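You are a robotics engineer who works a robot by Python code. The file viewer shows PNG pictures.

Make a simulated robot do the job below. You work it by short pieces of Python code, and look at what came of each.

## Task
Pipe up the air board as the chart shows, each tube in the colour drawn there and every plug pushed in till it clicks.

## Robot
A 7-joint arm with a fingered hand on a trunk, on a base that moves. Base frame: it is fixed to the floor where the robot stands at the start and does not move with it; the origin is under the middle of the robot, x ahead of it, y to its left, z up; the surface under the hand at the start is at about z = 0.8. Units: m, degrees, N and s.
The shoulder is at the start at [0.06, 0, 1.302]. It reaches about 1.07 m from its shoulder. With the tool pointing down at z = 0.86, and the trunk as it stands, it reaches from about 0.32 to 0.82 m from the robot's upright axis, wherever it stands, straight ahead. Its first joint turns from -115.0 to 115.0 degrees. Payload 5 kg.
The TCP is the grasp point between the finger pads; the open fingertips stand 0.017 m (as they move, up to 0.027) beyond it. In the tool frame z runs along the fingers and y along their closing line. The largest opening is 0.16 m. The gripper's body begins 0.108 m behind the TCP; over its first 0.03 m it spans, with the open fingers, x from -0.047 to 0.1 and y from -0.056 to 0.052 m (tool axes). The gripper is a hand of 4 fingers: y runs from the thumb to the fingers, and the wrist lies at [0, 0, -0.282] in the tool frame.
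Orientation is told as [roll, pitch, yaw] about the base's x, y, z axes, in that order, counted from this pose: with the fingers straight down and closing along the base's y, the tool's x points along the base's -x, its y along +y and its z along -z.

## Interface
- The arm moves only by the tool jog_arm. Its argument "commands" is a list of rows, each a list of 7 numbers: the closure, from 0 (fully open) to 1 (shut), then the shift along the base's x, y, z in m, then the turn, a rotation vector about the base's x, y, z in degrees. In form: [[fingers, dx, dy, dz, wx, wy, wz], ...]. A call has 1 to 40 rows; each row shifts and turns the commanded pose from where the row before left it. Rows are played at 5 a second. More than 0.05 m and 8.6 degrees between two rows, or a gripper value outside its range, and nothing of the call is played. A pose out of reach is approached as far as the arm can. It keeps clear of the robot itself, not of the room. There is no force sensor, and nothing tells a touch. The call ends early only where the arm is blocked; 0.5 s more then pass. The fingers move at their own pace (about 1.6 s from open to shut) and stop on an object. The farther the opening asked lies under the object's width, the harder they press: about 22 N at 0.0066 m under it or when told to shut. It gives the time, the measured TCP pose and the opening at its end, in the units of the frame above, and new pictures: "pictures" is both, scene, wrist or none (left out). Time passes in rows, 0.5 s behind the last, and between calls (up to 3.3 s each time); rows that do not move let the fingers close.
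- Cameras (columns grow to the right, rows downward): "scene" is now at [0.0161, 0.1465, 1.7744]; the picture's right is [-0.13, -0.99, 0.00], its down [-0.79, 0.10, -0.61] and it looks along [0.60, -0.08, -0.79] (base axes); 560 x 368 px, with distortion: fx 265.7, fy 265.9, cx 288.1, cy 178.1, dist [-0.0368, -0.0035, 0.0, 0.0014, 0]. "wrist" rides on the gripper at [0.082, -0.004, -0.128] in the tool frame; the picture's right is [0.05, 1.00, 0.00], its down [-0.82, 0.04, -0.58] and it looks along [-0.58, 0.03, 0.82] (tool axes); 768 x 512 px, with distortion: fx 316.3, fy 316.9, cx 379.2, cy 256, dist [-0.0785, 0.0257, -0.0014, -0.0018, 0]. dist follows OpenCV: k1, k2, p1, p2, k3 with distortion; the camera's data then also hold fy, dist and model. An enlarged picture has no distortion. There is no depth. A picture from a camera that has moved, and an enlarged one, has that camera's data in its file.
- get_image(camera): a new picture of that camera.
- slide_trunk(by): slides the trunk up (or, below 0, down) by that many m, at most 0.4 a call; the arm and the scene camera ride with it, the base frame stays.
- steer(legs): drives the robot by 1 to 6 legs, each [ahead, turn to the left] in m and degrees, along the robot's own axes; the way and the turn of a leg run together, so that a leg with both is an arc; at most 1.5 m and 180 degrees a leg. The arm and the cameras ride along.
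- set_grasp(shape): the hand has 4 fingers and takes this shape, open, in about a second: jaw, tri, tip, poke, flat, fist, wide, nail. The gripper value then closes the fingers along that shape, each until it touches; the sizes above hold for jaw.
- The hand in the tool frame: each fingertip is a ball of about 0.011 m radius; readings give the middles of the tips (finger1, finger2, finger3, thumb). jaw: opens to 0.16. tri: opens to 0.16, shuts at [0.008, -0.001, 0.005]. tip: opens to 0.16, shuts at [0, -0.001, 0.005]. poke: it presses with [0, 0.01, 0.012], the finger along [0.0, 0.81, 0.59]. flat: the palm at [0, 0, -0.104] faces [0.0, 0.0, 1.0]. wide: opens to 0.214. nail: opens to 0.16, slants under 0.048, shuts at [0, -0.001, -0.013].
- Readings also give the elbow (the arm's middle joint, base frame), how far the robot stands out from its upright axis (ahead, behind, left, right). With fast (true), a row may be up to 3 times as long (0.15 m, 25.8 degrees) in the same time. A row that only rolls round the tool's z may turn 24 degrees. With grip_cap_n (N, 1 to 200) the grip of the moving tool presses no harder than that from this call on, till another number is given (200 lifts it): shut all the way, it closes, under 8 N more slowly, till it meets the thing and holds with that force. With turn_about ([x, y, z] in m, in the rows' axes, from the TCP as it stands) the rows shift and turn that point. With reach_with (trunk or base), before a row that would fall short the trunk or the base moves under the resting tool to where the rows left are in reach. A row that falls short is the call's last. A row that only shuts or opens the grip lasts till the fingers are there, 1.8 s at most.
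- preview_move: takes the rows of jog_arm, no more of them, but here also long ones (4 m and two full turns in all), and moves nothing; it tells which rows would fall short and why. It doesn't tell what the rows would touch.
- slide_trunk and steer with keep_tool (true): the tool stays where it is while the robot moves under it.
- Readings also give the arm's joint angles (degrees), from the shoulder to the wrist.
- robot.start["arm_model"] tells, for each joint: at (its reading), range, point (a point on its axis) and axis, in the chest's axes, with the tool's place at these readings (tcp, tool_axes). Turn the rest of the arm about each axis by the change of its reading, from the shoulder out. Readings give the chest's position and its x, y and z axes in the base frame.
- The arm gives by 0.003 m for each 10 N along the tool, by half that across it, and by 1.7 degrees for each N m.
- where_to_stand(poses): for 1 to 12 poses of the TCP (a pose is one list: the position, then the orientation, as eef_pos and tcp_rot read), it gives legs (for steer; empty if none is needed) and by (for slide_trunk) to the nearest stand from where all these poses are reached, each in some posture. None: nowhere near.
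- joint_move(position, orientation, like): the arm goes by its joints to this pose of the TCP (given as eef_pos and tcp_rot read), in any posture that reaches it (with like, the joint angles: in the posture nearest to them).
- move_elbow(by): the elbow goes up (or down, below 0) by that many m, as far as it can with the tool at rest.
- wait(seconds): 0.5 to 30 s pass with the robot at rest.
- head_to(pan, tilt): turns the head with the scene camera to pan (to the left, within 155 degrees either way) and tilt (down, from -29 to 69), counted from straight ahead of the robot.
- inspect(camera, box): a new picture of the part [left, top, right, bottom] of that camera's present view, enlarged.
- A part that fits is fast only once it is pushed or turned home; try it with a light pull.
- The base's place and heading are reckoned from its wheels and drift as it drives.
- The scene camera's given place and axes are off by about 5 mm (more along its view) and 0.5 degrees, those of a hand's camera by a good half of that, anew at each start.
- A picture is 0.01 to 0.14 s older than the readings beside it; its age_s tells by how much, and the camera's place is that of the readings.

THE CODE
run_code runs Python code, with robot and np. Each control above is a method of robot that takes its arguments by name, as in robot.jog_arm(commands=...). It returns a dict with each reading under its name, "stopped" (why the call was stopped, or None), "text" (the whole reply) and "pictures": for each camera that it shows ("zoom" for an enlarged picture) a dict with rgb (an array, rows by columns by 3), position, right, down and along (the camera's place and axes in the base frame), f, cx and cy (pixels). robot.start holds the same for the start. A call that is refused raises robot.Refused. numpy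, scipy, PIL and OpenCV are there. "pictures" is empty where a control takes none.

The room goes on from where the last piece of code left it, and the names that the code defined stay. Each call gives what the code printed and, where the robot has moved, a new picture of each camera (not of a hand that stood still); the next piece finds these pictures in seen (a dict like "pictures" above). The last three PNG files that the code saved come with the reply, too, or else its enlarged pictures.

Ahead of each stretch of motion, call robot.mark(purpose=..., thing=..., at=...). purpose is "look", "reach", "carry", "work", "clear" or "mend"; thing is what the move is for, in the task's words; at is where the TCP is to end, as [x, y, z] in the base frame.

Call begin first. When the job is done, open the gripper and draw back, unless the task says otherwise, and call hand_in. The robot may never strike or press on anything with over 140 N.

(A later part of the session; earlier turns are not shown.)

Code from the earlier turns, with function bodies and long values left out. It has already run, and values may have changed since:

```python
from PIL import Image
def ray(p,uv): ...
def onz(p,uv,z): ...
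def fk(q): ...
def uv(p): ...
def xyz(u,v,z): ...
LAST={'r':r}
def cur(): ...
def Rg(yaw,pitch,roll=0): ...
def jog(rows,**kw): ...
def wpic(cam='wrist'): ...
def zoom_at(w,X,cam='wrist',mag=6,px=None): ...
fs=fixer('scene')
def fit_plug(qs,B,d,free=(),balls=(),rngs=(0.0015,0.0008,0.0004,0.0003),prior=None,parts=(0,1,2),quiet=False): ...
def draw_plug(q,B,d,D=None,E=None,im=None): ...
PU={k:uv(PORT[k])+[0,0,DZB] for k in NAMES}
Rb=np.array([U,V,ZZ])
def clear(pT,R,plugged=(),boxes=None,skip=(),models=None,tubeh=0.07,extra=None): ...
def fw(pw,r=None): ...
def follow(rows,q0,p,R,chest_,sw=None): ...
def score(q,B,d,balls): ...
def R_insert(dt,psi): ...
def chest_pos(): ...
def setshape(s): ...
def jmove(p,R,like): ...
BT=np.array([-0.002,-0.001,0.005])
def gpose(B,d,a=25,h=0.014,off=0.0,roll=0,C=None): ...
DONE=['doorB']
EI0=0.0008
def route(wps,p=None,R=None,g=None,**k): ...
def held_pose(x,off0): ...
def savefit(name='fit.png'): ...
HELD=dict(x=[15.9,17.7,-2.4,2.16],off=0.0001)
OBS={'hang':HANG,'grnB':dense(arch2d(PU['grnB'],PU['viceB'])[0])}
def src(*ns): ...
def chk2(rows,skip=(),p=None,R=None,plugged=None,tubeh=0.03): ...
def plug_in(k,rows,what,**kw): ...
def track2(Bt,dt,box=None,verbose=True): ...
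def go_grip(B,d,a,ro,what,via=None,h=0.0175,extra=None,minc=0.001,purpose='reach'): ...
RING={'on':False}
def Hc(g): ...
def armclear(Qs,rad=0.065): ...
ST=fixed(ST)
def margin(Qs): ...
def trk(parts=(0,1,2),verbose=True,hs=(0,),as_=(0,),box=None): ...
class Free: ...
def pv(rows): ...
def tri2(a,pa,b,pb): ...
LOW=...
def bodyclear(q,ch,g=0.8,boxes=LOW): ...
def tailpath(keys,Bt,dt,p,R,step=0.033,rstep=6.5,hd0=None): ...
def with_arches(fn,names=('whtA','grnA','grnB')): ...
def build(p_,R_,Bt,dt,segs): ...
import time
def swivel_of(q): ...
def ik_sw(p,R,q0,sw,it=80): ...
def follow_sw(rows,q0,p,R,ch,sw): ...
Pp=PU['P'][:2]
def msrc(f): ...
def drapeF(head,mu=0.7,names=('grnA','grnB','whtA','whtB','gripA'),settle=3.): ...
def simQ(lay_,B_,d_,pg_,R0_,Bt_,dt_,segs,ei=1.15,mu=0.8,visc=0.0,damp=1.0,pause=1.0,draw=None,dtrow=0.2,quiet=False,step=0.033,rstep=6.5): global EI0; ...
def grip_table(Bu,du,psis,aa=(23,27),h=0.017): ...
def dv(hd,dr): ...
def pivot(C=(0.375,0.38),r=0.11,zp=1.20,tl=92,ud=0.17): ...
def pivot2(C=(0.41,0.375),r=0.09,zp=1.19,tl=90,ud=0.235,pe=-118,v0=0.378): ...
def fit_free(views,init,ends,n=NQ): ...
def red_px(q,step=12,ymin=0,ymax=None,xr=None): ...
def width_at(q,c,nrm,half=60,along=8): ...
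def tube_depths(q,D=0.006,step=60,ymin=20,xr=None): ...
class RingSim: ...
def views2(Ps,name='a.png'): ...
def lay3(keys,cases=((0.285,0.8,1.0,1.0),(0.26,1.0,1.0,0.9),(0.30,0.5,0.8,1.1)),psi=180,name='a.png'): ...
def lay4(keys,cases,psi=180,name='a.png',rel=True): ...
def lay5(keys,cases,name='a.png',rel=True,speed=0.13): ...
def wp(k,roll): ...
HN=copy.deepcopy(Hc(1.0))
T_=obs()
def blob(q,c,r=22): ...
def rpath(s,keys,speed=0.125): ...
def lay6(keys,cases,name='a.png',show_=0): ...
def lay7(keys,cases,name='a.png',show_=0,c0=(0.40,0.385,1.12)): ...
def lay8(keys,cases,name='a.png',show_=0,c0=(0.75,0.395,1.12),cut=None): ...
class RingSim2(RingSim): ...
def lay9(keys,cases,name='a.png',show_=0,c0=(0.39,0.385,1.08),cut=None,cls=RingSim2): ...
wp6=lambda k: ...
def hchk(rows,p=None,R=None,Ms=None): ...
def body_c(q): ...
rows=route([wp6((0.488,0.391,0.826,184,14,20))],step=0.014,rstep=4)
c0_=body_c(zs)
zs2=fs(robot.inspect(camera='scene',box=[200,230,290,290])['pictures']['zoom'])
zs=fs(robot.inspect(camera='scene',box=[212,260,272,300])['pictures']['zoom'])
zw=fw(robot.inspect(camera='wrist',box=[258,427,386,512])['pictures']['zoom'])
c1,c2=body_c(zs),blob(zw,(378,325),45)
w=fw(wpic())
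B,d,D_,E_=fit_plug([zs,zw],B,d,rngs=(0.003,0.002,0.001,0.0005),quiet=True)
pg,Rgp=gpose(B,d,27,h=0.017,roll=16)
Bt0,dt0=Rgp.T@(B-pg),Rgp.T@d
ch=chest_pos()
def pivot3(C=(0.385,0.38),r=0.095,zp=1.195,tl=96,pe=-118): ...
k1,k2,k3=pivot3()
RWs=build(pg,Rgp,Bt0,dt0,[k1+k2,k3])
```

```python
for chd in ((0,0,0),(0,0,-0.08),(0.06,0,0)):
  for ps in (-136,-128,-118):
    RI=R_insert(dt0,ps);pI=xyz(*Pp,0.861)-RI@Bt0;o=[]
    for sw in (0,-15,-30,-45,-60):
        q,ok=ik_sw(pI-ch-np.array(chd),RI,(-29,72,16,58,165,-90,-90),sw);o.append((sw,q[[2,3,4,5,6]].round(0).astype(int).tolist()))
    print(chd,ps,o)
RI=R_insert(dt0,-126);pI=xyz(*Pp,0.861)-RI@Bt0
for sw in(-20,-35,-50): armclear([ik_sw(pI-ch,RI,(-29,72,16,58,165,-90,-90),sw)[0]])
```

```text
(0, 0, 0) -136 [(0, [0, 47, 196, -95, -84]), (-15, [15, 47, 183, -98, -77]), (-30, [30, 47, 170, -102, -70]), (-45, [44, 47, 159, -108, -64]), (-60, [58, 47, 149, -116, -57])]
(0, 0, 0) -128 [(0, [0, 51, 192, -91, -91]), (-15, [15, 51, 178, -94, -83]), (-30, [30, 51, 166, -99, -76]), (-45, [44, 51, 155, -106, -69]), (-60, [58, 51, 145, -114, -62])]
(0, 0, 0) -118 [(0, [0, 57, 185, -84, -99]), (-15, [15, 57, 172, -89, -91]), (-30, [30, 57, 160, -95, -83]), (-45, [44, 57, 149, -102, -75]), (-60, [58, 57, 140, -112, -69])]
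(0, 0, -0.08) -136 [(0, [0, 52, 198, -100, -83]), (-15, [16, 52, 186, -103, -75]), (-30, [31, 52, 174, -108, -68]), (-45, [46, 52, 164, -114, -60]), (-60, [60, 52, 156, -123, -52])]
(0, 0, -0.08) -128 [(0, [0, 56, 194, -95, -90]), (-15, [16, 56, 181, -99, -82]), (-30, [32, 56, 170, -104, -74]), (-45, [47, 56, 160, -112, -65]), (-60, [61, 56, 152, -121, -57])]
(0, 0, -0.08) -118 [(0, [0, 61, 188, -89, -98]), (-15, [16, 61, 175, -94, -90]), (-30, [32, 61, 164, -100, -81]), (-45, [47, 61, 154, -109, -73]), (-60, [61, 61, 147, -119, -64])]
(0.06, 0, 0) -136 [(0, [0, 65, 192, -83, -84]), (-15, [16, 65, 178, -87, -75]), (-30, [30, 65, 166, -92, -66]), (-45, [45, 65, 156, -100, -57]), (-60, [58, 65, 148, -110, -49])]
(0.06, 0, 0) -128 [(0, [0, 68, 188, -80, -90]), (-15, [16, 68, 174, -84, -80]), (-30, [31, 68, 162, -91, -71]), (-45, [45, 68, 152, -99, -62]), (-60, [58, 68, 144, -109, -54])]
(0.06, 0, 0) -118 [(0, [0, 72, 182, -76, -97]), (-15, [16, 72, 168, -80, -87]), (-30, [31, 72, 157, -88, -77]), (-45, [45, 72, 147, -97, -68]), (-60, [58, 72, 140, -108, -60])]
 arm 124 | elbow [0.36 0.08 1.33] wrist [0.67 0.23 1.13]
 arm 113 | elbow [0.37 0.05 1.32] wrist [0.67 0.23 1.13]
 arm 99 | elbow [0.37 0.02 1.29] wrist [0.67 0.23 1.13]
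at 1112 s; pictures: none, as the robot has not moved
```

```python
p,R=cur();q_now=np.array(LAST['r']['joint angles'])
p1=xyz(0.42,0.41,0.97);R1_=Rg(200+18,8,8);q1,ok=ik_sw(p1-ch,R1_,q_now,-8);print(q1.round(0),ok)
p2=pg+Rb.T@np.array([-0.015,0,0.125]);q2,ok=ik_sw(p2-ch,Rgp,(-59,70,0,93,-126,-50,99),0);print(q2.round(0),ok,uv(p2))
for t in np.linspace(0,1,11):
    q=q1+(q2-q1)*t;pp,RR,ps,_=fk(q);P_=uv(pp+ch);A_=np.vstack(list(Hc(0.).values()))
    print(round(t,1),P_.round(3),[round(float(x),3) if not isinstance(x,str) else x for x in clear(P_,RR,DONE,models=[Hc(0.)])],int(1e3*(np.linalg.norm((P_+A_[:,:3]@(Rb@RR).T)[:,None]-T_[None],axis=2).min(1)-A_[:,3]).min()),bodyclear(q,ch)[0])
```

```text
[-58.  46.  11.  97. -43.  45. 130.] True
[ -60.   52.    0.  105. -128.  -54.  106.] True [0.2319 0.3999 0.9033]
0.0 [0.42 0.41 0.97] [0.083, 'f3', 'plug stopA'] 84 (np.float64(-0.011), 'f32', 'board')
0.1 [0.457 0.428 0.967] [0.088, 'f3', 'plug stopA'] 96 (np.float64(-0.009), 'f32', 'board')
0.2 [0.479 0.453 0.966] [0.116, 'f3', 'knob'] 147 (np.float64(0.031), 'f32', 'board')
0.3 [0.485 0.481 0.964] [0.14, 'thumb', 'table'] 195 (np.float64(0.07), 'palm2', 'board')
0.4 [0.474 0.506 0.96 ] [0.133, 'thumb', 'table'] 209 (np.float64(0.071), 'palm', 'board')
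0.5 [0.448 0.525 0.952] [0.12, 'thumb', 'table'] 209 (np.float64(0.075), 'palm', 'board')
0.6 [0.41  0.531 0.941] [0.102, 'thumb', 'table'] 201 (np.float64(0.068), 'wrist', 'board')
0.7 [0.364 0.523 0.929] [0.082, 'thumb', 'table'] 188 (np.float64(0.057), 'wrist', 'board')
0.8 [0.316 0.498 0.916] [0.076, 'thumb', 'table'] 167 (np.float64(0.041), 'wrist', 'board')
0.9 [0.27  0.456 0.907] [0.082, 'thumb', 'table'] 138 (np.float64(0.023), 'wrist', 'board')
1.0 [0.232 0.4   0.903] [0.092, 'thumb', 'table'] 114 (np.float64(0.002), 'wrist', 'board')
at 1112 s; pictures: none, as the robot has not moved
```

```python
rows=route([(xyz(0.48,0.393,0.87),Rg(186+18,13,18),0.84),(p1,R1_,0.6)],step=0.035,rstep=6);hchk(rows,Ms=(Hc(0.84),))
if pv(rows):
    r=jog(rows)
    robot.mark(purpose='reach',thing='red tube plug (first end)',at=list(map(float,pg)))
    setshape('tip')
    r=jmove(p2,Rgp,q2);print(swivel_of(r['joint angles']))
```

```text
16 19 30 51 73 83 ('f3', 'plug stopA') | tubes 28
6 every row is in reach
t 1114.0 stop None uvz [0.4211 0.4126 0.9704] rot [8.3, 8.1, -140.8] open 0.0582 q [-50.7, 47.4, 20.7, 96.5, -53.9, 48.7, 135.4] chest [-0.0763, 0.0009, 1.2868]
t 1118.6 stop None uvz [0.2317 0.3998 0.9026] rot [15.0, 27.7, 30.3] open 0.16 q [-60.8, 52.4, -0.9, 104.6, -126.4, -54.8, 105.2] chest [-0.076, 0.0015, 1.285]
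0.741881700374337
at 1119 s; pictures: scene, wrist
```

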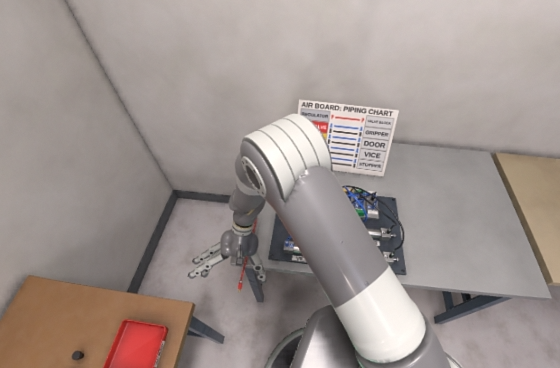

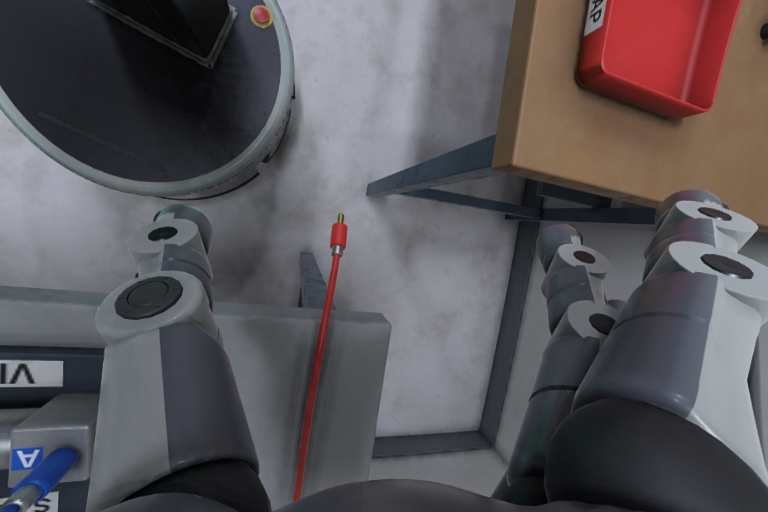

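```python
w=fw(wpic());zw=fw(zoom_at(w,B-0.005*d,mag=6));zs=fs(robot.inspect(camera='scene',box=[212,260,272,300])['pictures']['zoom'])
B,d,D_,E_=fit_plug([zw,zs],B,d,rngs=(0.003,0.002,0.001,0.0005),quiet=True);print(uv(B),np.degrees(np.arctan2((Rb@d)[1],(Rb@d)[0])),np.degrees(np.arcsin(-d[2])))
Image.fromarray(draw_plug(zw,B,d,None,None)).save('fit.png')
print([uv(onz(w,px,0.804)).round(3).tolist() for px in((327,312),(314,380),(303,450),(299,495))])
pg,Rgp=gpose(B,d,27,h=0.017,roll=15);Bt0,dt0=Rgp.T@(B-pg),Rgp.T@d
k1,k2,k3=pivot3(pe=-116);RWs=build(pg,Rgp,Bt0,dt0,[k1+k2,k3+[(*Pp,0.861,-206,0,-116)]])
rows0=route([(pg,Rgp,0.86)],step=0.022,rstep=6.5);pv(rows0+RWs[0]);pv(rows0+RWs[0]+RWs[1])
Q=follow(RWs[0][:16],ik_sw(pg-ch,Rgp,(-59,70,0,93,-126,-50,99),0)[0],pg,Rgp,ch);print([bodyclear(q_,ch,boxes={k:LOW[k] for k in('side','table')})[0] for q_ in Q[::2]])
lay1=np.array([[0.303,0.391,0.802],[0.35,0.388,0.81],[0.45,0.385,0.805],[0.74,0.385,0.807]])
for ei,mu in ((1.05,0.45),(1.05,0.8)):
    RWp,T,o=with_arches(lambda:simQ(lay1,B,d,pg,Rgp,Bt0,dt0,[k1+k2,k3+[(*Pp,0.861,-206,0,-116)]],ei=ei,mu=mu,damp=0.5,draw='a.png' if mu<0.5 else 'b.png',pause=0.8));print(T.end()[0].round(3),T.end()[1].round(2))
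```

```text
[0.2302 0.401  0.7597] 176.07958143567373 33.780797873854624
[[0.297, 0.393, 0.804], [0.354, 0.389, 0.804], [0.418, 0.386, 0.804], [0.463, 0.386, 0.804]]
48 every row is in reach
71 every row is in reach
[(np.float64(0.01), 'thumb2', 'table'), (np.float64(0.005), 'thumb2', 'table'), (np.float64(0.008), 'thumb2', 'table'), (np.float64(0.024), 'thumb2', 'table'), (np.float64(0.038), 'thumb2', 'table'), (np.float64(0.063), 'thumb2', 'table'), (np.float64(0.105), 'thumb2', 'table'), (np.float64(0.16), 'palm2', 'table')]
41 hinge 1 2 4 5 4 5 5 5 5 4 4 3 3 2 1 1 1 1 1 1 1 0 -1 -1 -1 -1 -1 0 0 0 0 1 1 1 1 1 1 1 1 1 1 1 1 1 1
   other -1 0 -1 -1 -1 -2 -3 -3 -4 -5 -6 -7 -8 -9 -9 -10 -11 -12 -12 -13 -12 -11 -12 -11 -11 -11 -11 -11 -12 -12 -12 -12 -13 -13 -13 -14 -14 -14 -14 -14 -14 -14 -14 -14 -14
   end [[0.74, 0.39, 0.81], [0.74, 0.38, 0.81], [0.72, 0.38, 0.81], [0.68, 0.38, 0.81], [0.61, 0.38, 0.81], [0.54, 0.38, 0.81], [0.54, 0.37, 0.81], [0.54, 0.37, 0.81], [0.54, 0.37, 0.81], [0.54, 0.37, 0.81], [0.54, 0.37, 0.81], [0.54, 0.37, 0.81]]
23 hinge 1 0 0 0 0 0 0 -1 0 0 0 1 1 2 2 2 3 3 2 2 1 1 1 1 1 1 1
   other -14 -15 -15 -15 -15 -15 -15 -15 -15 -14 -13 -13 -13 -13 -13 -14 -14 -14 -14 -12 -12 -11 -10 -9 -9 -9 -9
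   end [[0.54, 0.37, 0.81], [0.54, 0.37, 0.81], [0.54, 0.37, 0.81], [0.54, 0.37, 0.81], [0.54, 0.37, 0.81], [0.54, 0.36, 0.81], [0.54, 0.36, 0.81]]
[0.545 0.364 0.806] [ 0.81  0.48 -0.33]
41 hinge 1 2 4 4 5 5 5 5 5 4 4 3 3 2 1 1 1 1 2 2 1 0 -1 -1 -1 -1 -1 0 0 0 0 1 1 1 1 1 1 1 1 1 1 1 1 1 1
   other -2 -1 -1 -1 -1 -2 -2 -3 -4 -5 -6 -7 -8 -9 -9 -10 -11 -12 -12 -13 -12 -11 -12 -11 -11 -11 -11 -11 -12 -12 -12 -12 -13 -13 -13 -13 -14 -14 -14 -14 -14 -14 -14 -14 -14
   end [[0.74, 0.38, 0.81], [0.74, 0.38, 0.81], [0.72, 0.38, 0.81], [0.69, 0.38, 0.81], [0.61, 0.38, 0.81], [0.54, 0.38, 0.81], [0.54, 0.37, 0.81], [0.54, 0.37, 0.81], [0.54, 0.37, 0.81], [0.54, 0.37, 0.81], [0.54, 0.37, 0.81], [0.54, 0.37, 0.81]]
23 hinge 1 0 0 0 0 0 0 -1 0 0 0 1 1 2 2 2 3 3 2 2 1 1 1 1 1 1 1
   other -14 -15 -15 -15 -15 -15 -15 -15 -15 -14 -13 -13 -13 -13 -13 -14 -14 -14 -14 -12 -12 -12 -12 -10 -10 -10 -10
   end [[0.54, 0.37, 0.81], [0.54, 0.37, 0.81], [0.54, 0.37, 0.81], [0.54, 0.37, 0.81], [0.54, 0.37, 0.81], [0.54, 0.36, 0.81], [0.54, 0.36, 0.81]]
[0.544 0.364 0.806] [ 0.81  0.48 -0.33]
at 1119 s; pictures: scene, wrist, fit.png, a.png, b.png
```

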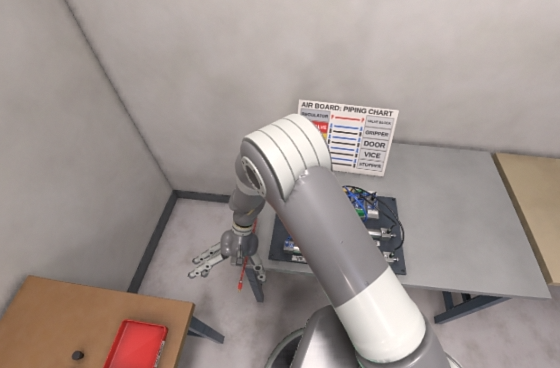

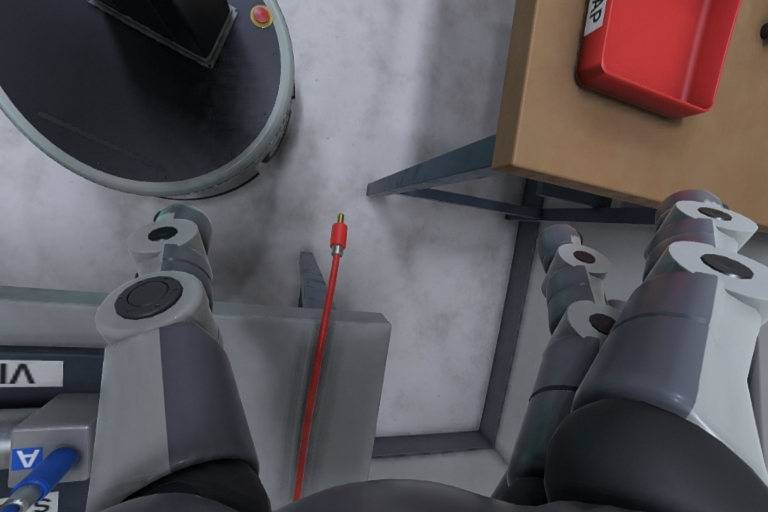

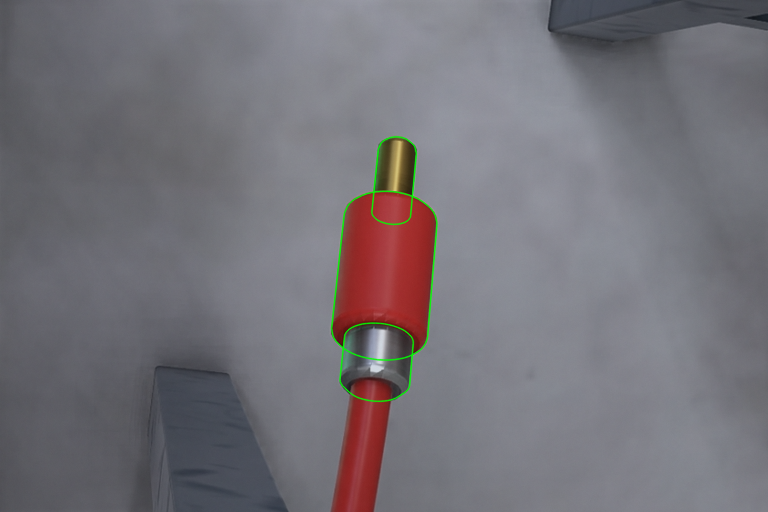

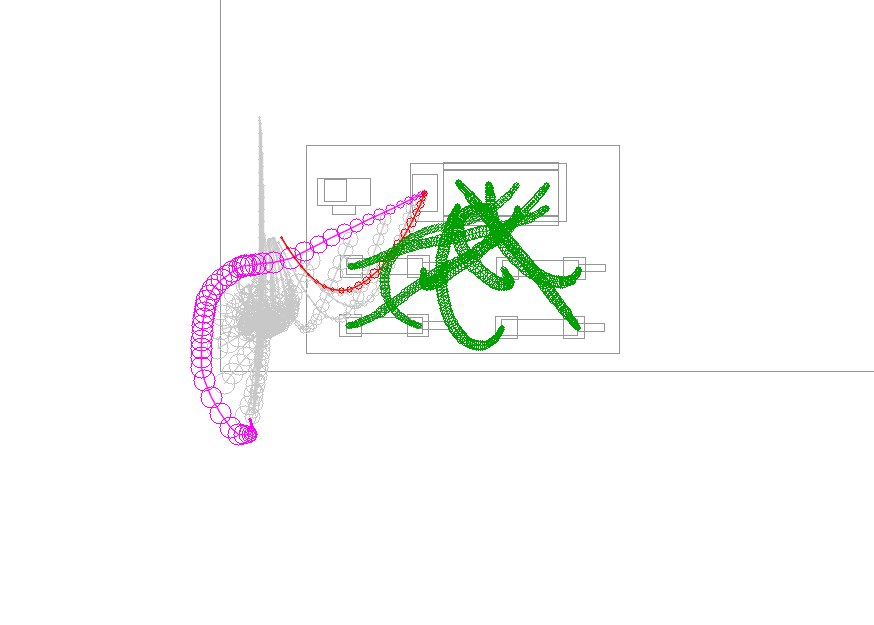

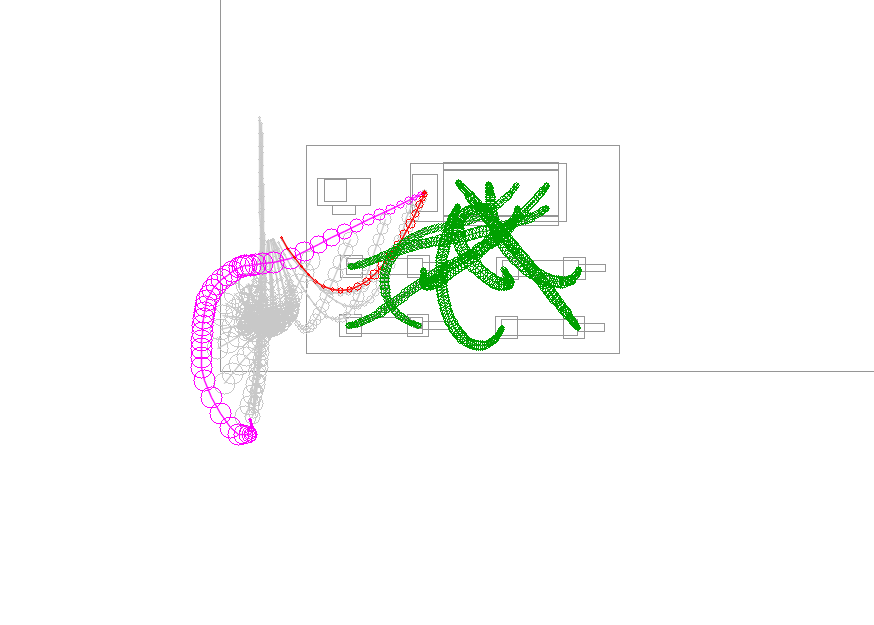

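```python
via=lambda pg_,R_:[(pg_+Rb.T@np.array([-0.008,0,0.035]),R_,0.74)]
rows=route(via(pg,Rgp)+[(pg,Rgp,0.86)],step=0.022,rstep=6.5);c=chk2(rows)
if c>0.002:
    out=go_grip(B,d,27,15,'red tube plug (first end)',via=via,h=0.017)
    print(out,LAST['r']['opening'],LAST['r']['joint angles'])
```

```text
rigid 86 75 65 53 36 20 14 ('thumb', 'table')
8 rows: every row is in reach
fingertips at the last pose, as now bent (base frame): [[0.047, 0.556, 0.829], [0.072, 0.538, 0.79], [0.093, 0.582, 0.801], [0.143, 0.372, 0.752]]
99 83 67 53 35 20 11 11 ('f3', 'table')
t 1120.6 stop None uvz [0.2459 0.4011 0.7736] rot [14.2, 27.6, 29.4] open 0.0513 q [-60.5, 70.2, -1.4, 92.6, -124.3, -49.9, 98.9] chest [-0.0761, 0.0014, 1.285]
t 1121.3 sc 126 a 27.2 skew 0.2 h 17.21 off 0.60 y 0.43 open 0.0293
t 1122.9 stop None uvz [0.2457 0.4011 0.7736] rot [14.2, 27.5, 29.4] open 0.0118 q [-60.5, 70.1, -1.4, 92.6, -124.3, -49.8, 98.9] chest [-0.0761, 0.0015, 1.285]
t 1122.9 sc 76 n [39, 44, 15] h 16.47 a 28.5 skew -0.7 y 0.09
(array([0.0953, 0.4534, 0.7601]), array([-0.8128, -0.2247, -0.5374])) 0.0118 [-60.5, 70.1, -1.4, 92.6, -124.3, -49.8, 98.9]
at 1123 s; pictures: scene, wrist, fit.png
```

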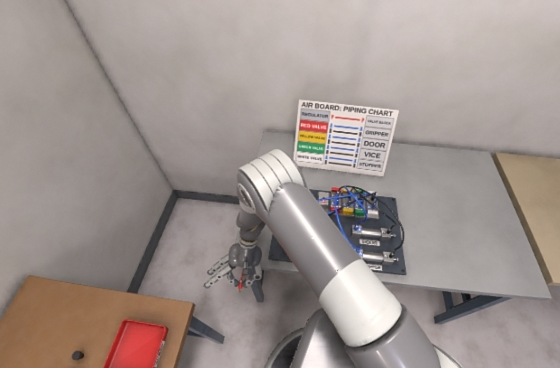

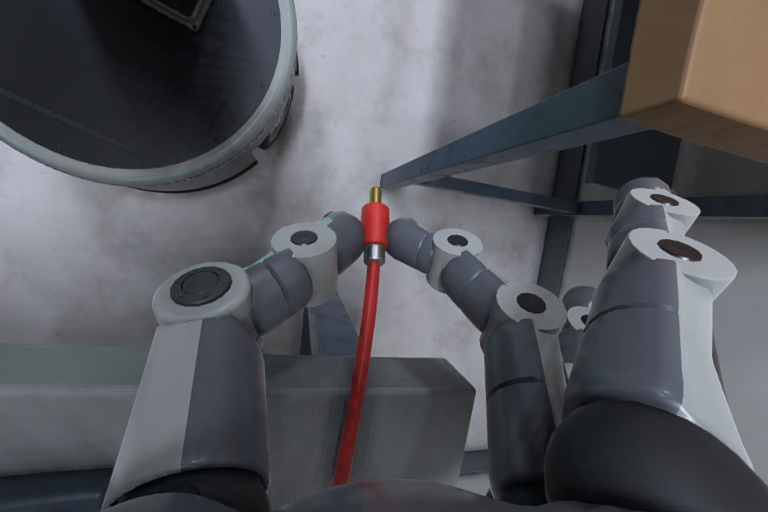

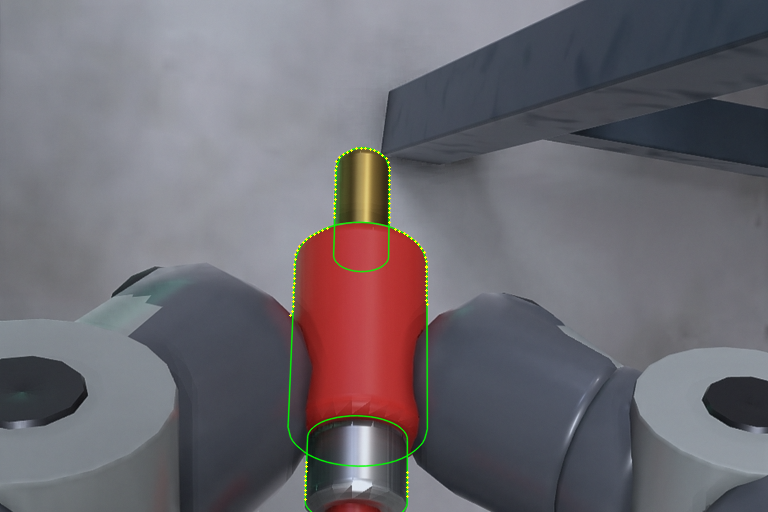

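```python
p,R=cur();k1,k2,k3=pivot3(pe=-116);k1[0]=(0.218,0.399,0.82,-7,82,22)
rowsA=tailpath(k1+k2,HELD['Bt'],HELD['dt'],p,R,step=0.03,rstep=6);print(len(rowsA));chk2(rowsA[:12])
robot.mark(purpose='carry',thing='red tube to valve block port P',at=list(map(float,xyz(*PU['P'][:2],0.90))))
n1=22
if pv(rowsA):
    r=jog(rowsA[:n1]);trk(hs=(0,));savefit()
```

```text
44
 rigid 12 12 13 15 21 28 34 34 31 30 31 35 ('thumb', 'table')
44 every row is in reach
t 1127.8 stop None uvz [0.2434 0.4254 1.1862] rot [96.1, 3.1, 48.1] open 0.0102 q [-5.8, 56.2, 40.4, 120.9, -89.4, -81.1, 46.7] chest [-0.0758, 0.0013, 1.2847]
t 1127.8 sc 70 n [41, 41, 4] h 16.54 a 30.8 skew -2.0 y -1.52
at 1128 s; pictures: scene, wrist, fit.png
```

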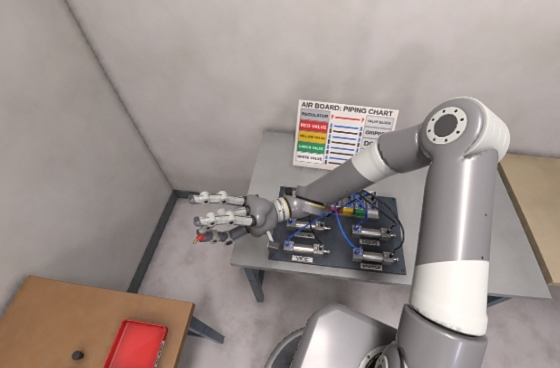

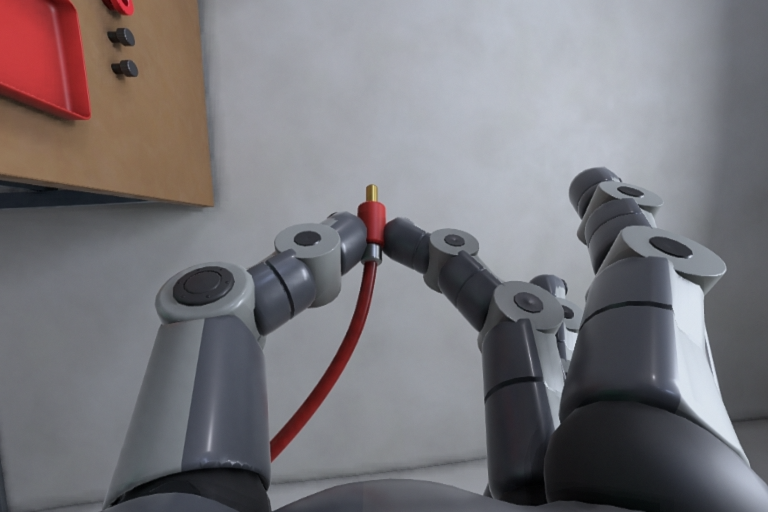

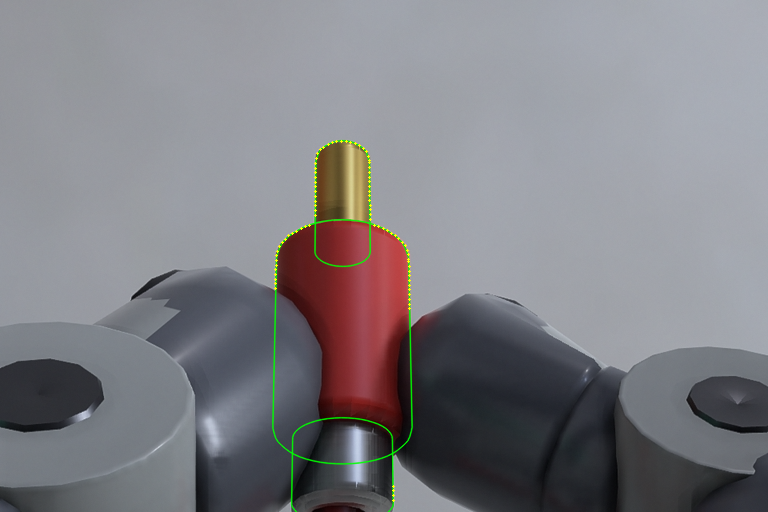

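```python
print(LAST['r']['fingertips'],LAST['r']['opening'],HELD['off'],BT)
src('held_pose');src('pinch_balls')
Bt,dt,B_,d_,q,s,o_=track2(HELD['Bt'],HELD['dt'])
```

```text
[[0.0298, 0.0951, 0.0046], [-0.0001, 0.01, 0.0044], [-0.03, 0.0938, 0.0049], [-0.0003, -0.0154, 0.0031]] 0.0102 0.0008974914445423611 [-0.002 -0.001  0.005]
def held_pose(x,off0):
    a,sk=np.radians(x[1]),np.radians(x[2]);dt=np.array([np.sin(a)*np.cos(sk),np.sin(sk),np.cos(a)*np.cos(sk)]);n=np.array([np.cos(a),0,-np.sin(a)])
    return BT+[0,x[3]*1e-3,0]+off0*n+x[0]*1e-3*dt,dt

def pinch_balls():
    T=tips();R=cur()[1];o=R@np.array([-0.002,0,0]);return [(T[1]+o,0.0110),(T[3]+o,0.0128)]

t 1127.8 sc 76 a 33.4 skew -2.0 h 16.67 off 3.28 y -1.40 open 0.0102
at 1131 s; pictures: fit.png
```

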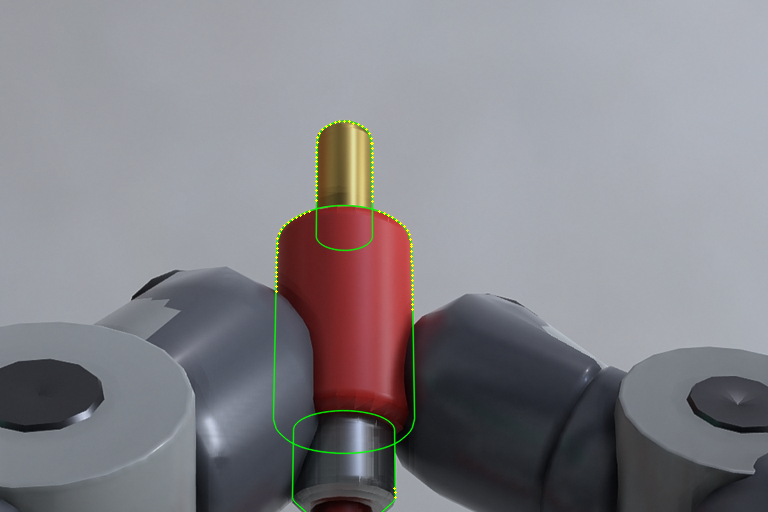

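```python
def sethold(Bt,dt,o_):
    hh=(Bt-BT)@dt;off=Bt-hh*dt-BT;HELD.update(x=np.array([hh*1e3,np.degrees(np.arctan2(dt[0],dt[2])),np.degrees(np.arcsin(dt[1])),off[1]*1e3]),off=o_);HELD['Bt'],HELD['dt']=held_pose(HELD['x'],o_);return np.r_[HELD['x'][:2],o_*1e3]
old=sethold(Bt,dt,o_)
try: Bt,dt,B_,d_,q,s,o_=track2(Bt,dt);Image.open('fit.png').save('b.png')
except Exception as e: s=0;print('no fit',e)
if s>40:
    new=sethold(Bt,dt,o_);print(old,new);p,R=cur()
    if abs(new[0]-old[0])<0.8 and abs(new[1]-old[1])<2 and abs(new[2]-old[2])<0.8:
        rows=tailpath(k2+k3[:2],HELD['Bt'],HELD['dt'],p,R,step=0.034,rstep=7)
        if len(rows)<=40 and pv(rows):
            r=jog(rows);Bt,dt,B_,d_,q,s,o_=track2(Bt,dt);Image.open('fit.png').save('c.png')
            if s>40:
                sethold(Bt,dt,o_);p,R=cur();rows=tailpath(k3[2:],HELD['Bt'],HELD['dt'],p,R,step=0.032,rstep=7);chk2(rows);print(plug_in('P',rows,'red tube plug into valve block port P'))
    else:
        back=[(0.25,0.405,1.06,-12,92,76),(0.265,0.399,0.94,-8,86,50),(0.24,0.399,0.83,-6,74,22),(0.232,0.40,0.764,-4,57,12)]
        rows=tailpath(back,HELD['Bt'],HELD['dt'],p,R,step=0.045,rstep=8.2);c=chk2(rows)
        if c<0.002 or not pv(rows): rows=[[1]+[-x for x in r_[1:]] for r_ in rowsA[:n1][::-1]]
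        robot.mark(purpose='mend',thing='red tube back on the table for a new grip',at=list(map(float,pg)));r=jog(rows)
        Bt,dt,B_,d_,q,s,o_=track2(Bt,dt)
```

```text
t 1127.8 sc 76 a 33.4 skew -2.0 h 16.67 off 3.29 y -1.40 open 0.0102
[16.6742 33.363   3.2807] [16.6684 33.3614  3.2915]
30 every row is in reach
t 1139.9 stop None uvz [0.4997 0.2869 1.1224] rot [74.8, -9.8, -130.2] open 0.0087 q [-62.8, 58.7, 13.5, 79.4, 154.3, -126.6, -0.7] chest [-0.0769, 0.0007, 1.2843]
t 1139.9 sc 72 a 36.5 skew 0.4 h 18.04 off 6.16 y -0.90 open 0.0087
 rigid 198 176 156 139 121 107 97 83 65 46 32 27 ('f2', 'plug redB')
t 1143.2 stop None uvz [0.593  0.1174 0.906 ] rot [-0.7, -36.2, -97.5] open 0.0 q [-22.4, 84.4, 43.6, 47.1, 155.1, -118.3, -72.4] chest [-0.0755, 0.0004, 1.2819]
stopped or lost on the way
False
at 1143 s; pictures: scene, wrist, b.png, fit.png, c.png
```

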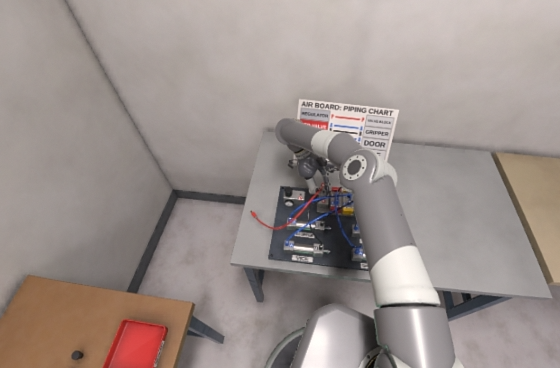

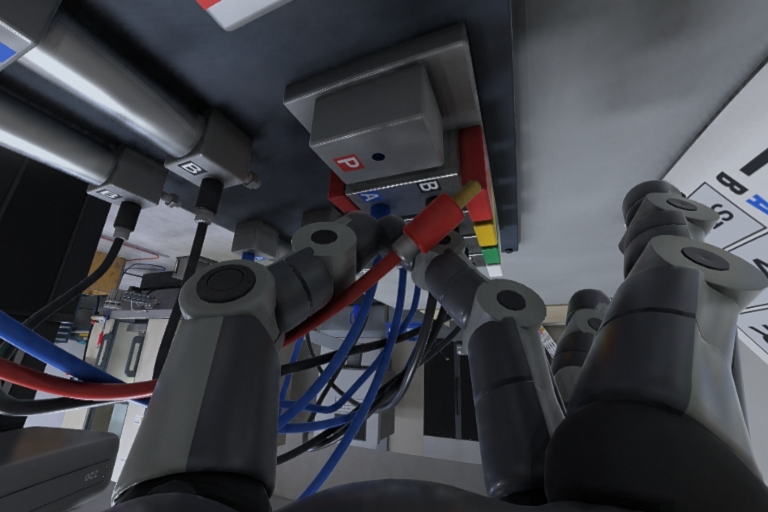

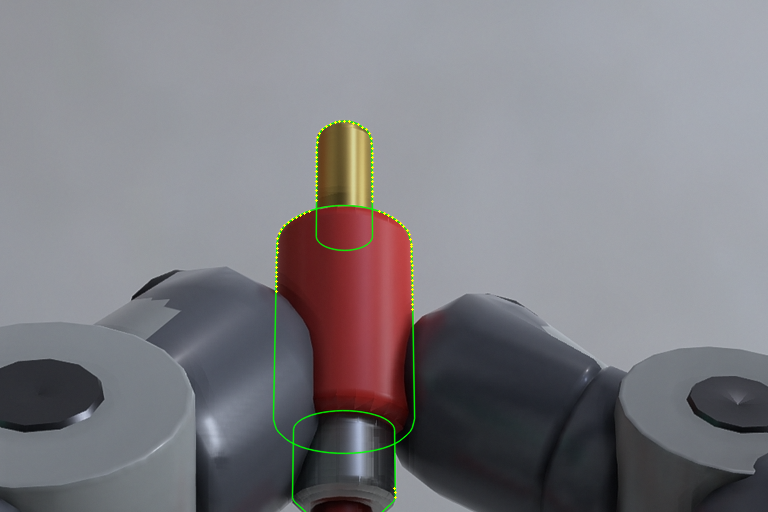

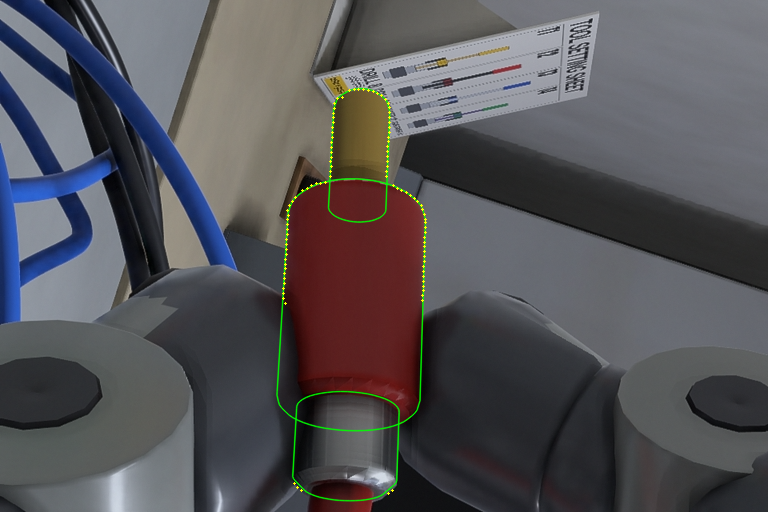

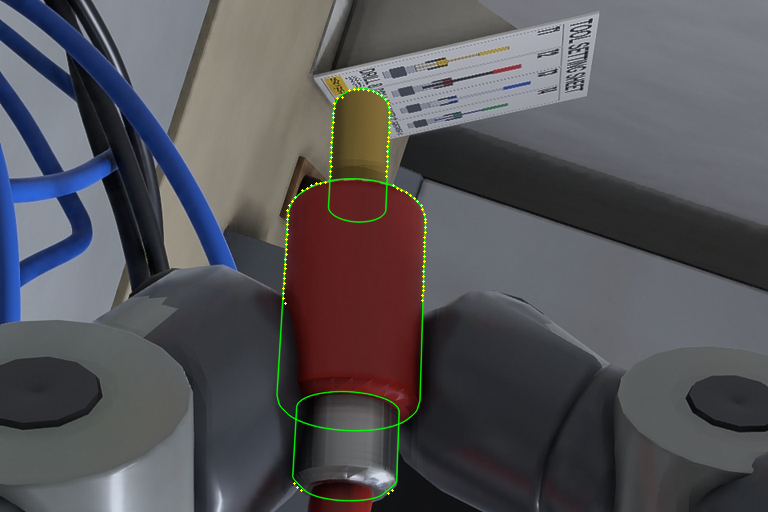

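```python
zs=fs(robot.inspect(camera='scene',box=[240,165,360,245])['pictures']['zoom']);Image.fromarray(zs['rgb']).resize((1120,740),Image.LANCZOS).save('a.png')
w=fw(wpic());Image.fromarray(w['rgb']).save('b.png');print(LAST['r']['text'])
zw=fw(robot.inspect(camera='wrist',box=[360,165,510,285])['pictures']['zoom']);Image.fromarray(zw['rgb']).save('c.png')
```

```text
clock: 1143.2
eef_pos: [0.5277, 0.2949, 0.906]
tcp_rot: [-0.7, -36.2, -97.5]
opening: 0.0
shape: tip
fingertips: [[0.0301, 0.1146, -0.0076], [0.0, 0.0055, 0.0068], [-0.0307, 0.1159, -0.0074], [-0.0001, -0.0097, 0.0036]]
joint angles: [-22.4, 84.4, 43.6, 47.1, 155.1, -118.3, -72.4]
elbow: [0.3319, 0.1727, 1.2934]
joints allow a turn about the tool's z of: [250.0, -130.0]
trunk travel left (down, up): [-0.895, 0.095]
robot x, y, heading: [-0.0756, 0.0037, 0.0]
stands out: [0.738, 0.302, 0.525, 0.345]
chest position: [-0.0755, 0.0004, 1.2819]
chest axes: [[1.0, 0.0012, 0.0], [-0.0012, 1.0, -0.0002], [0.0, 0.0002, 1.0]]
head pan, tilt: [24.9, 52.1]
at 1147 s; pictures: a.png, b.png, c.png
```

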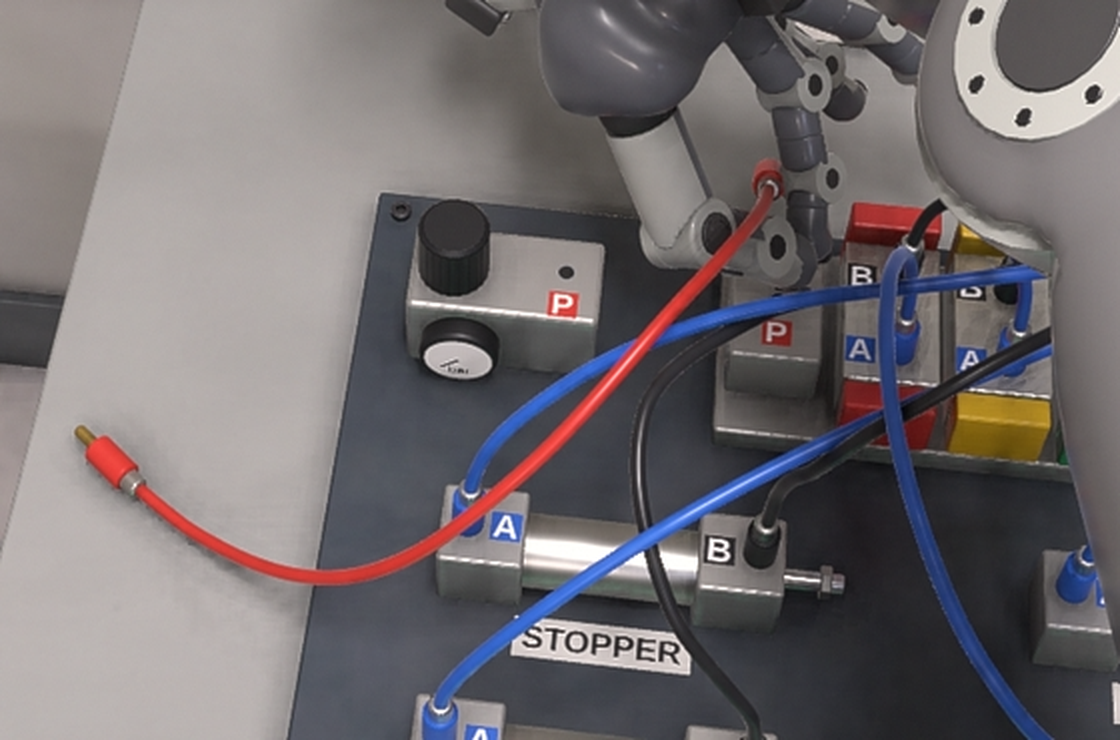

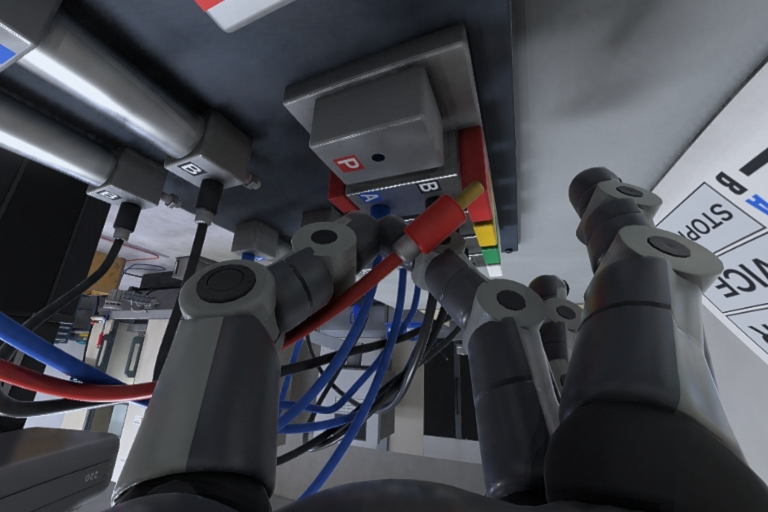

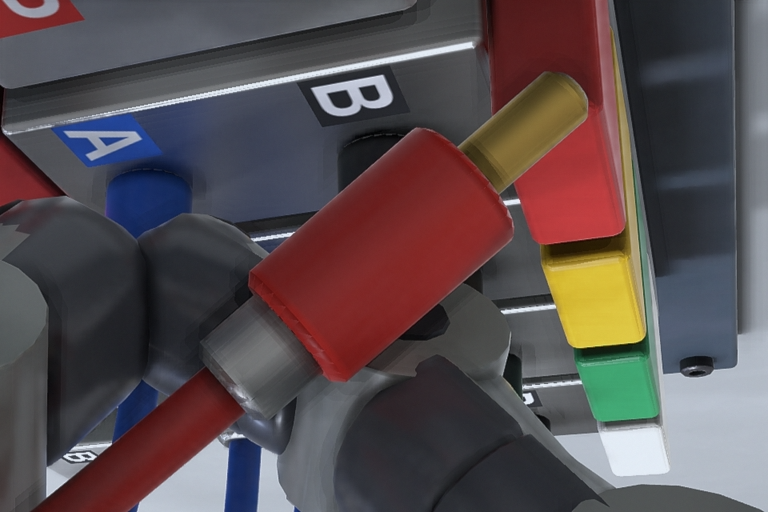

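```python
p,R=cur();zs2=fs(robot.inspect(camera='scene',box=[298,172,346,204])['pictures']['zoom'])
def pt_w(q,c,depth): o,rr=ray(q,np.array(c,float));return o+rr*depth/(rr@q['along'])
dep=zw['f']*0.014/150;B0=pt_w(zw,(467,178),dep);T0=pt_w(zw,(295,328),dep);d0=(B0-T0)/np.linalg.norm(B0-T0)
B,d,D_,E_=fit_plug([zw],B0,d0,rngs=(0.002,0.001,0.0005,0.0003),quiet=True);print(score(zw,B,d,()),uv(B),Rb@d,np.degrees(np.arctan2((Rb@d)[1],(Rb@d)[0])),np.degrees(np.arcsin(-d[2])),'tool',R.T@(B-p),R.T@d)
Image.fromarray(np.hstack([draw_plug(zw,B,d,None,E_[0]),np.pad(draw_plug(zs2,B,d,None,None),((0,512-zs2['rgb'].shape[0]),(0,0),(0,0)))])).save('fit.png')
sc=zs['rgb'].shape[1]/1120
S_px=[(x*sc,y*sc) for x,y in((755,218),(720,262),(680,308),(640,352),(600,398),(560,440),(515,482),(470,520),(420,553),(370,572),(320,577),(270,569),(220,549),(175,519))]
W_px=[(385,268),(350,298),(320,320),(292,336),(150,388),(110,392),(70,391),(35,383),(5,370)]
Ef=onz(zs,(140*sc,488*sc),0.812);print('free collar',uv(Ef),'tip',uv(onz(zs,(78*sc,428*sc),0.803)))
e0=uv(B-0.03*d);e1=uv(Ef)
QF=fit_free([(zs,S_px),(w,W_px)],[e0,(0.53,0.16,0.97),(0.47,0.2,0.97),(0.43,0.26,0.92),(0.43,0.33,0.86),e1],(e0,e1));print(QF.round(3))
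print(OBS['whtA'][OBS['whtA'][:,1]>0.1][::3].round(3))
```

```text
133.36179341157333 [0.6322 0.1284 0.9001] [ 0.7751 -0.0478 -0.63  ] -3.5300114698344305 39.050514237330404 tool [ 0.0251  0.0305 -0.0114] [0.6065 0.7243 0.328 ]
free collar [0.4958 0.391  0.812 ] tip [0.5274 0.4263 0.803 ]
fit cost 2.0
[[0.609 0.13  0.919]
 [0.591 0.134 0.936]
 [0.571 0.139 0.951]
 [0.55  0.147 0.964]
 [0.529 0.157 0.973]
 [0.507 0.169 0.977]
 [0.485 0.183 0.975]
 [0.466 0.198 0.967]
 [0.45  0.214 0.956]
 [0.436 0.231 0.942]
 [0.427 0.248 0.926]
 [0.423 0.266 0.909]
 [0.424 0.285 0.892]
 [0.43  0.304 0.876]
 [0.439 0.323 0.861]
 [0.451 0.341 0.847]
 [0.464 0.358 0.834]
 [0.479 0.375 0.823]
 [0.496 0.391 0.812]]
[[0.514 0.103 0.999]
 [0.511 0.119 0.994]
 [0.507 0.135 0.988]
 [0.503 0.151 0.983]
 [0.497 0.167 0.977]
 [0.492 0.182 0.97 ]
 [0.486 0.196 0.962]
 [0.481 0.209 0.951]
 [0.477 0.221 0.939]
 [0.475 0.23  0.925]
 [0.474 0.238 0.909]]
at 1149 s; pictures: fit.png
```

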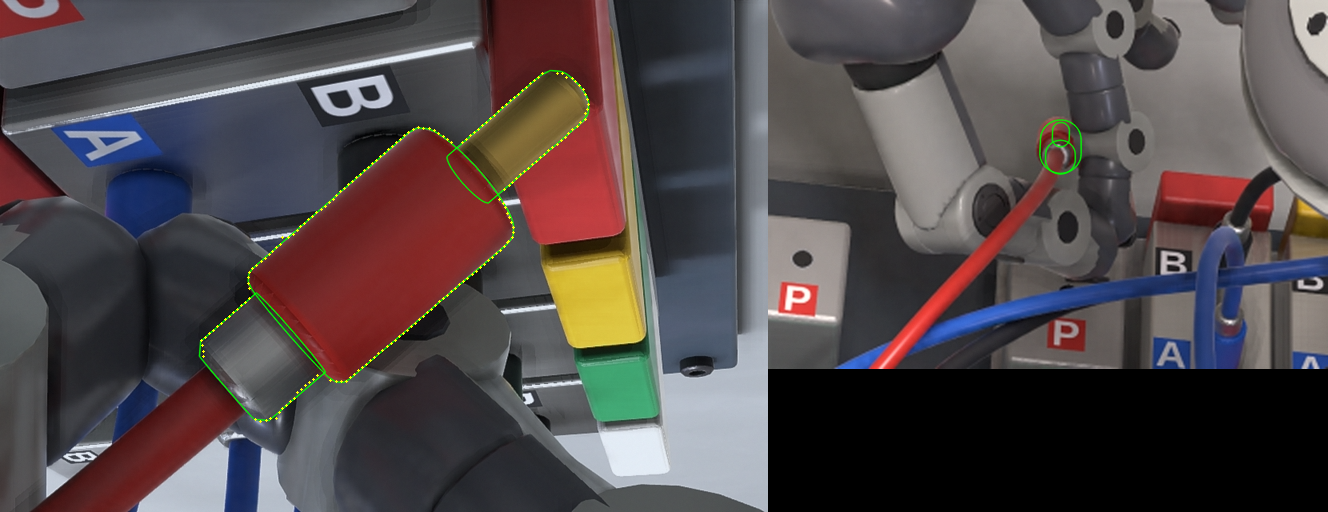

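```python
def arch_xml(names=('whtA','grnA','grnB','gripA','whtB')):
    s=''
    for nm in names:
        P=OBS[nm][::2];A,Bn=ST[nm][:2]
        for k_ in (A,Bn): s+='<geom type="cylinder" pos="%f %f %f" size="0.007 0.011" contype="1" conaffinity="0"/>'%tuple(PU[k_]+[0,0,0.011])
        P=ST[nm][2]
        for a_,b_ in zip(P[:-1],P[1:]): s+='<geom type="capsule" fromto="%f %f %f %f %f %f" size="0.003" contype="1" conaffinity="0"/>'%(*a_,*b_)
    return s+''.join('<geom type="cylinder" pos="%f %f %f" size="0.007 0.03" contype="1" conaffinity="0"/>'%tuple(PU[k_]+[0,0,0.03]) for k_ in('redB',))
def settle(Q,mu,ei=1.0,roll=0.0,T=3.0):
    F=Free.__new__(Free);rest0=Free.rest;Free.rest=lambda s,T:None
    try: Free.__init__(F,Q,0,mu,EI0*ei,extra=arch_xml())
    finally: Free.rest=rest0
    F.m.opt.cone=1;F.m.opt.impratio=10;F.m.opt.jacobian=1
    if roll: F.m.geom_condim[:]=6;F.m.geom_friction[:,1]=0.002;F.m.geom_friction[:,2]=roll
    F.m.opt.viscosity=0.15;F.rest(1.0);F.m.opt.viscosity=0.02;F.rest(T-1);return F
def rep(F,t=''):
    P=F.pts();dn=(P[0]-P[1])/0.03;print(t,'B',P[0].round(3),'head %.0f droop %.0f'%(np.degrees(np.arctan2(dn[1],dn[0])),np.degrees(np.arcsin(-dn[2]))),'top',P[P[:,2].argmax()].round(3),'other',P[-1].round(3));return P
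Ps=[(QF,(150,150,150))]+[(v,(0,160,0)) for k,v in OBS.items() if k in('whtA','grnA')];t0=time.time()
for (mu,ro),col in zip(((0.5,0),(0.9,0),(0.5,0.0005),(0.9,0.0005)),((255,0,0),(0,0,255),(200,120,0),(200,0,200))):
    Ps.append((rep(settle(QF+[0,0,0.003],mu,roll=ro),str((mu,ro))),col))
views2(Ps);print(time.time()-t0)
```

```text
(0.5, 0) B [0.693 0.084 0.806] head -44 droop 17 top [0.599 0.172 0.83 ] other [0.442 0.51  0.768]
(0.9, 0) B [0.613 0.112 0.871] head -26 droop 49 top [0.491 0.188 0.974] other [0.513 0.409 0.805]
(0.5, 0.0005) B [0.707 0.086 0.809] head -28 droop 34 top [0.584 0.159 0.867] other [0.483 0.476 0.8  ]
(0.9, 0.0005) B [0.613 0.111 0.871] head -26 droop 49 top [0.491 0.188 0.974] other [0.513 0.41  0.805]
7.55659031867981
at 1149 s; pictures: a.png
```

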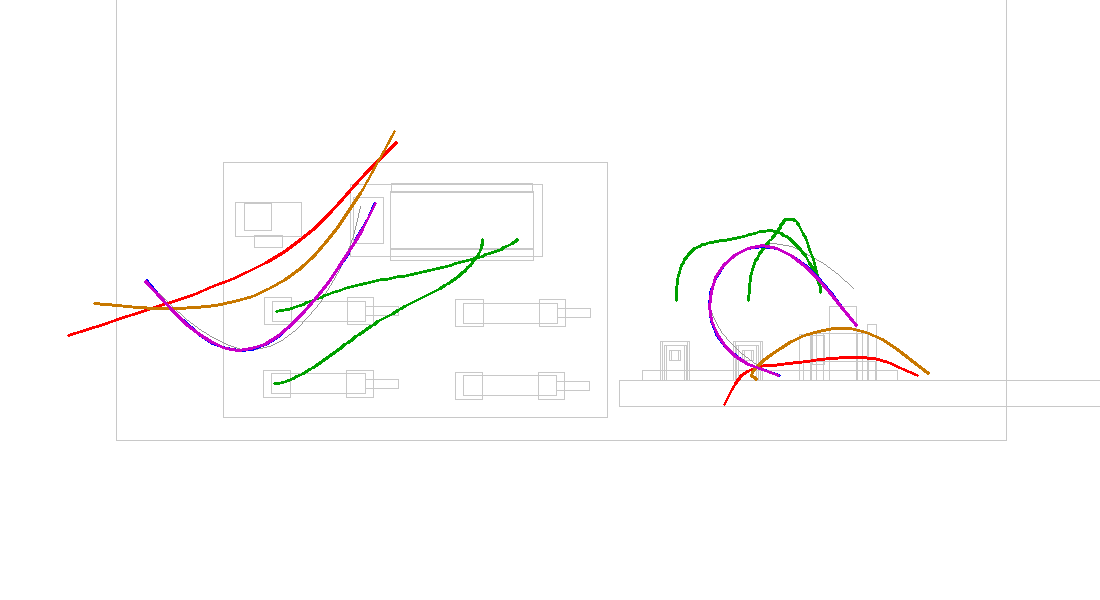

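```python
kR=[(0.365,0.385,1.025,180,10,0),(0.358,0.387,0.965,180,10,3),(0.37,0.388,0.925,180,12,7),(0.44,0.388,0.915,180,15,8),(0.53,0.387,0.932,180,21,8)]
for mu,mur in ((0.25,1.0),(0.35,1.0),(0.45,1.0),(0.45,2.0),(0.6,2.0)):
    S=RingSim2(np.array([0.37,0.385,1.05]),180,0.22,mu=mu,mur=mur,ei=1.0);S.k=np.r_[S.k[:3],180,0,0];rpath(S,kR);S.rest(1.0);P=S.pts();t='%s hold %.3f near %s far %s'%((mu,mur),S.hold(),P[-1][[0,2]].round(3),P[0][[0,2]].round(3))
    rpath(S,[(0.522,0.388,0.88,180,18,14)],speed=0.06);S.rest(0.8);t+=' | near %s'%S.pts()[-1][[0,2]].round(3)
    rpath(S,[(0.50,0.389,0.875,180,17,16),(0.487,0.39,0.852,180,16,18)],speed=0.06);S.rest(0.8);print(t,'| near',S.pts()[-1][[0,2]].round(3))
```

```text
(0.25, 1.0) hold 0.195 near [0.29  0.796] far [0.699 0.811] | near [0.267 0.772] | near [0.247 0.734]
(0.35, 1.0) hold 0.193 near [0.283 0.792] far [0.686 0.812] | near [0.265 0.766] | near [0.246 0.728]
(0.45, 1.0) hold 0.172 near [0.278 0.775] far [0.667 0.812] | near [0.258 0.749] | near [0.245 0.708]
(0.45, 2.0) hold 0.213 near [0.3   0.805] far [0.715 0.811] | near [0.284 0.782] | near [0.252 0.748]
(0.6, 2.0) hold 0.108 near [0.258 0.713] far [0.642 0.876] | near [0.252 0.687] | near [0.245 0.641]
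at 1149 s; pictures: none, as the robot has not moved
```

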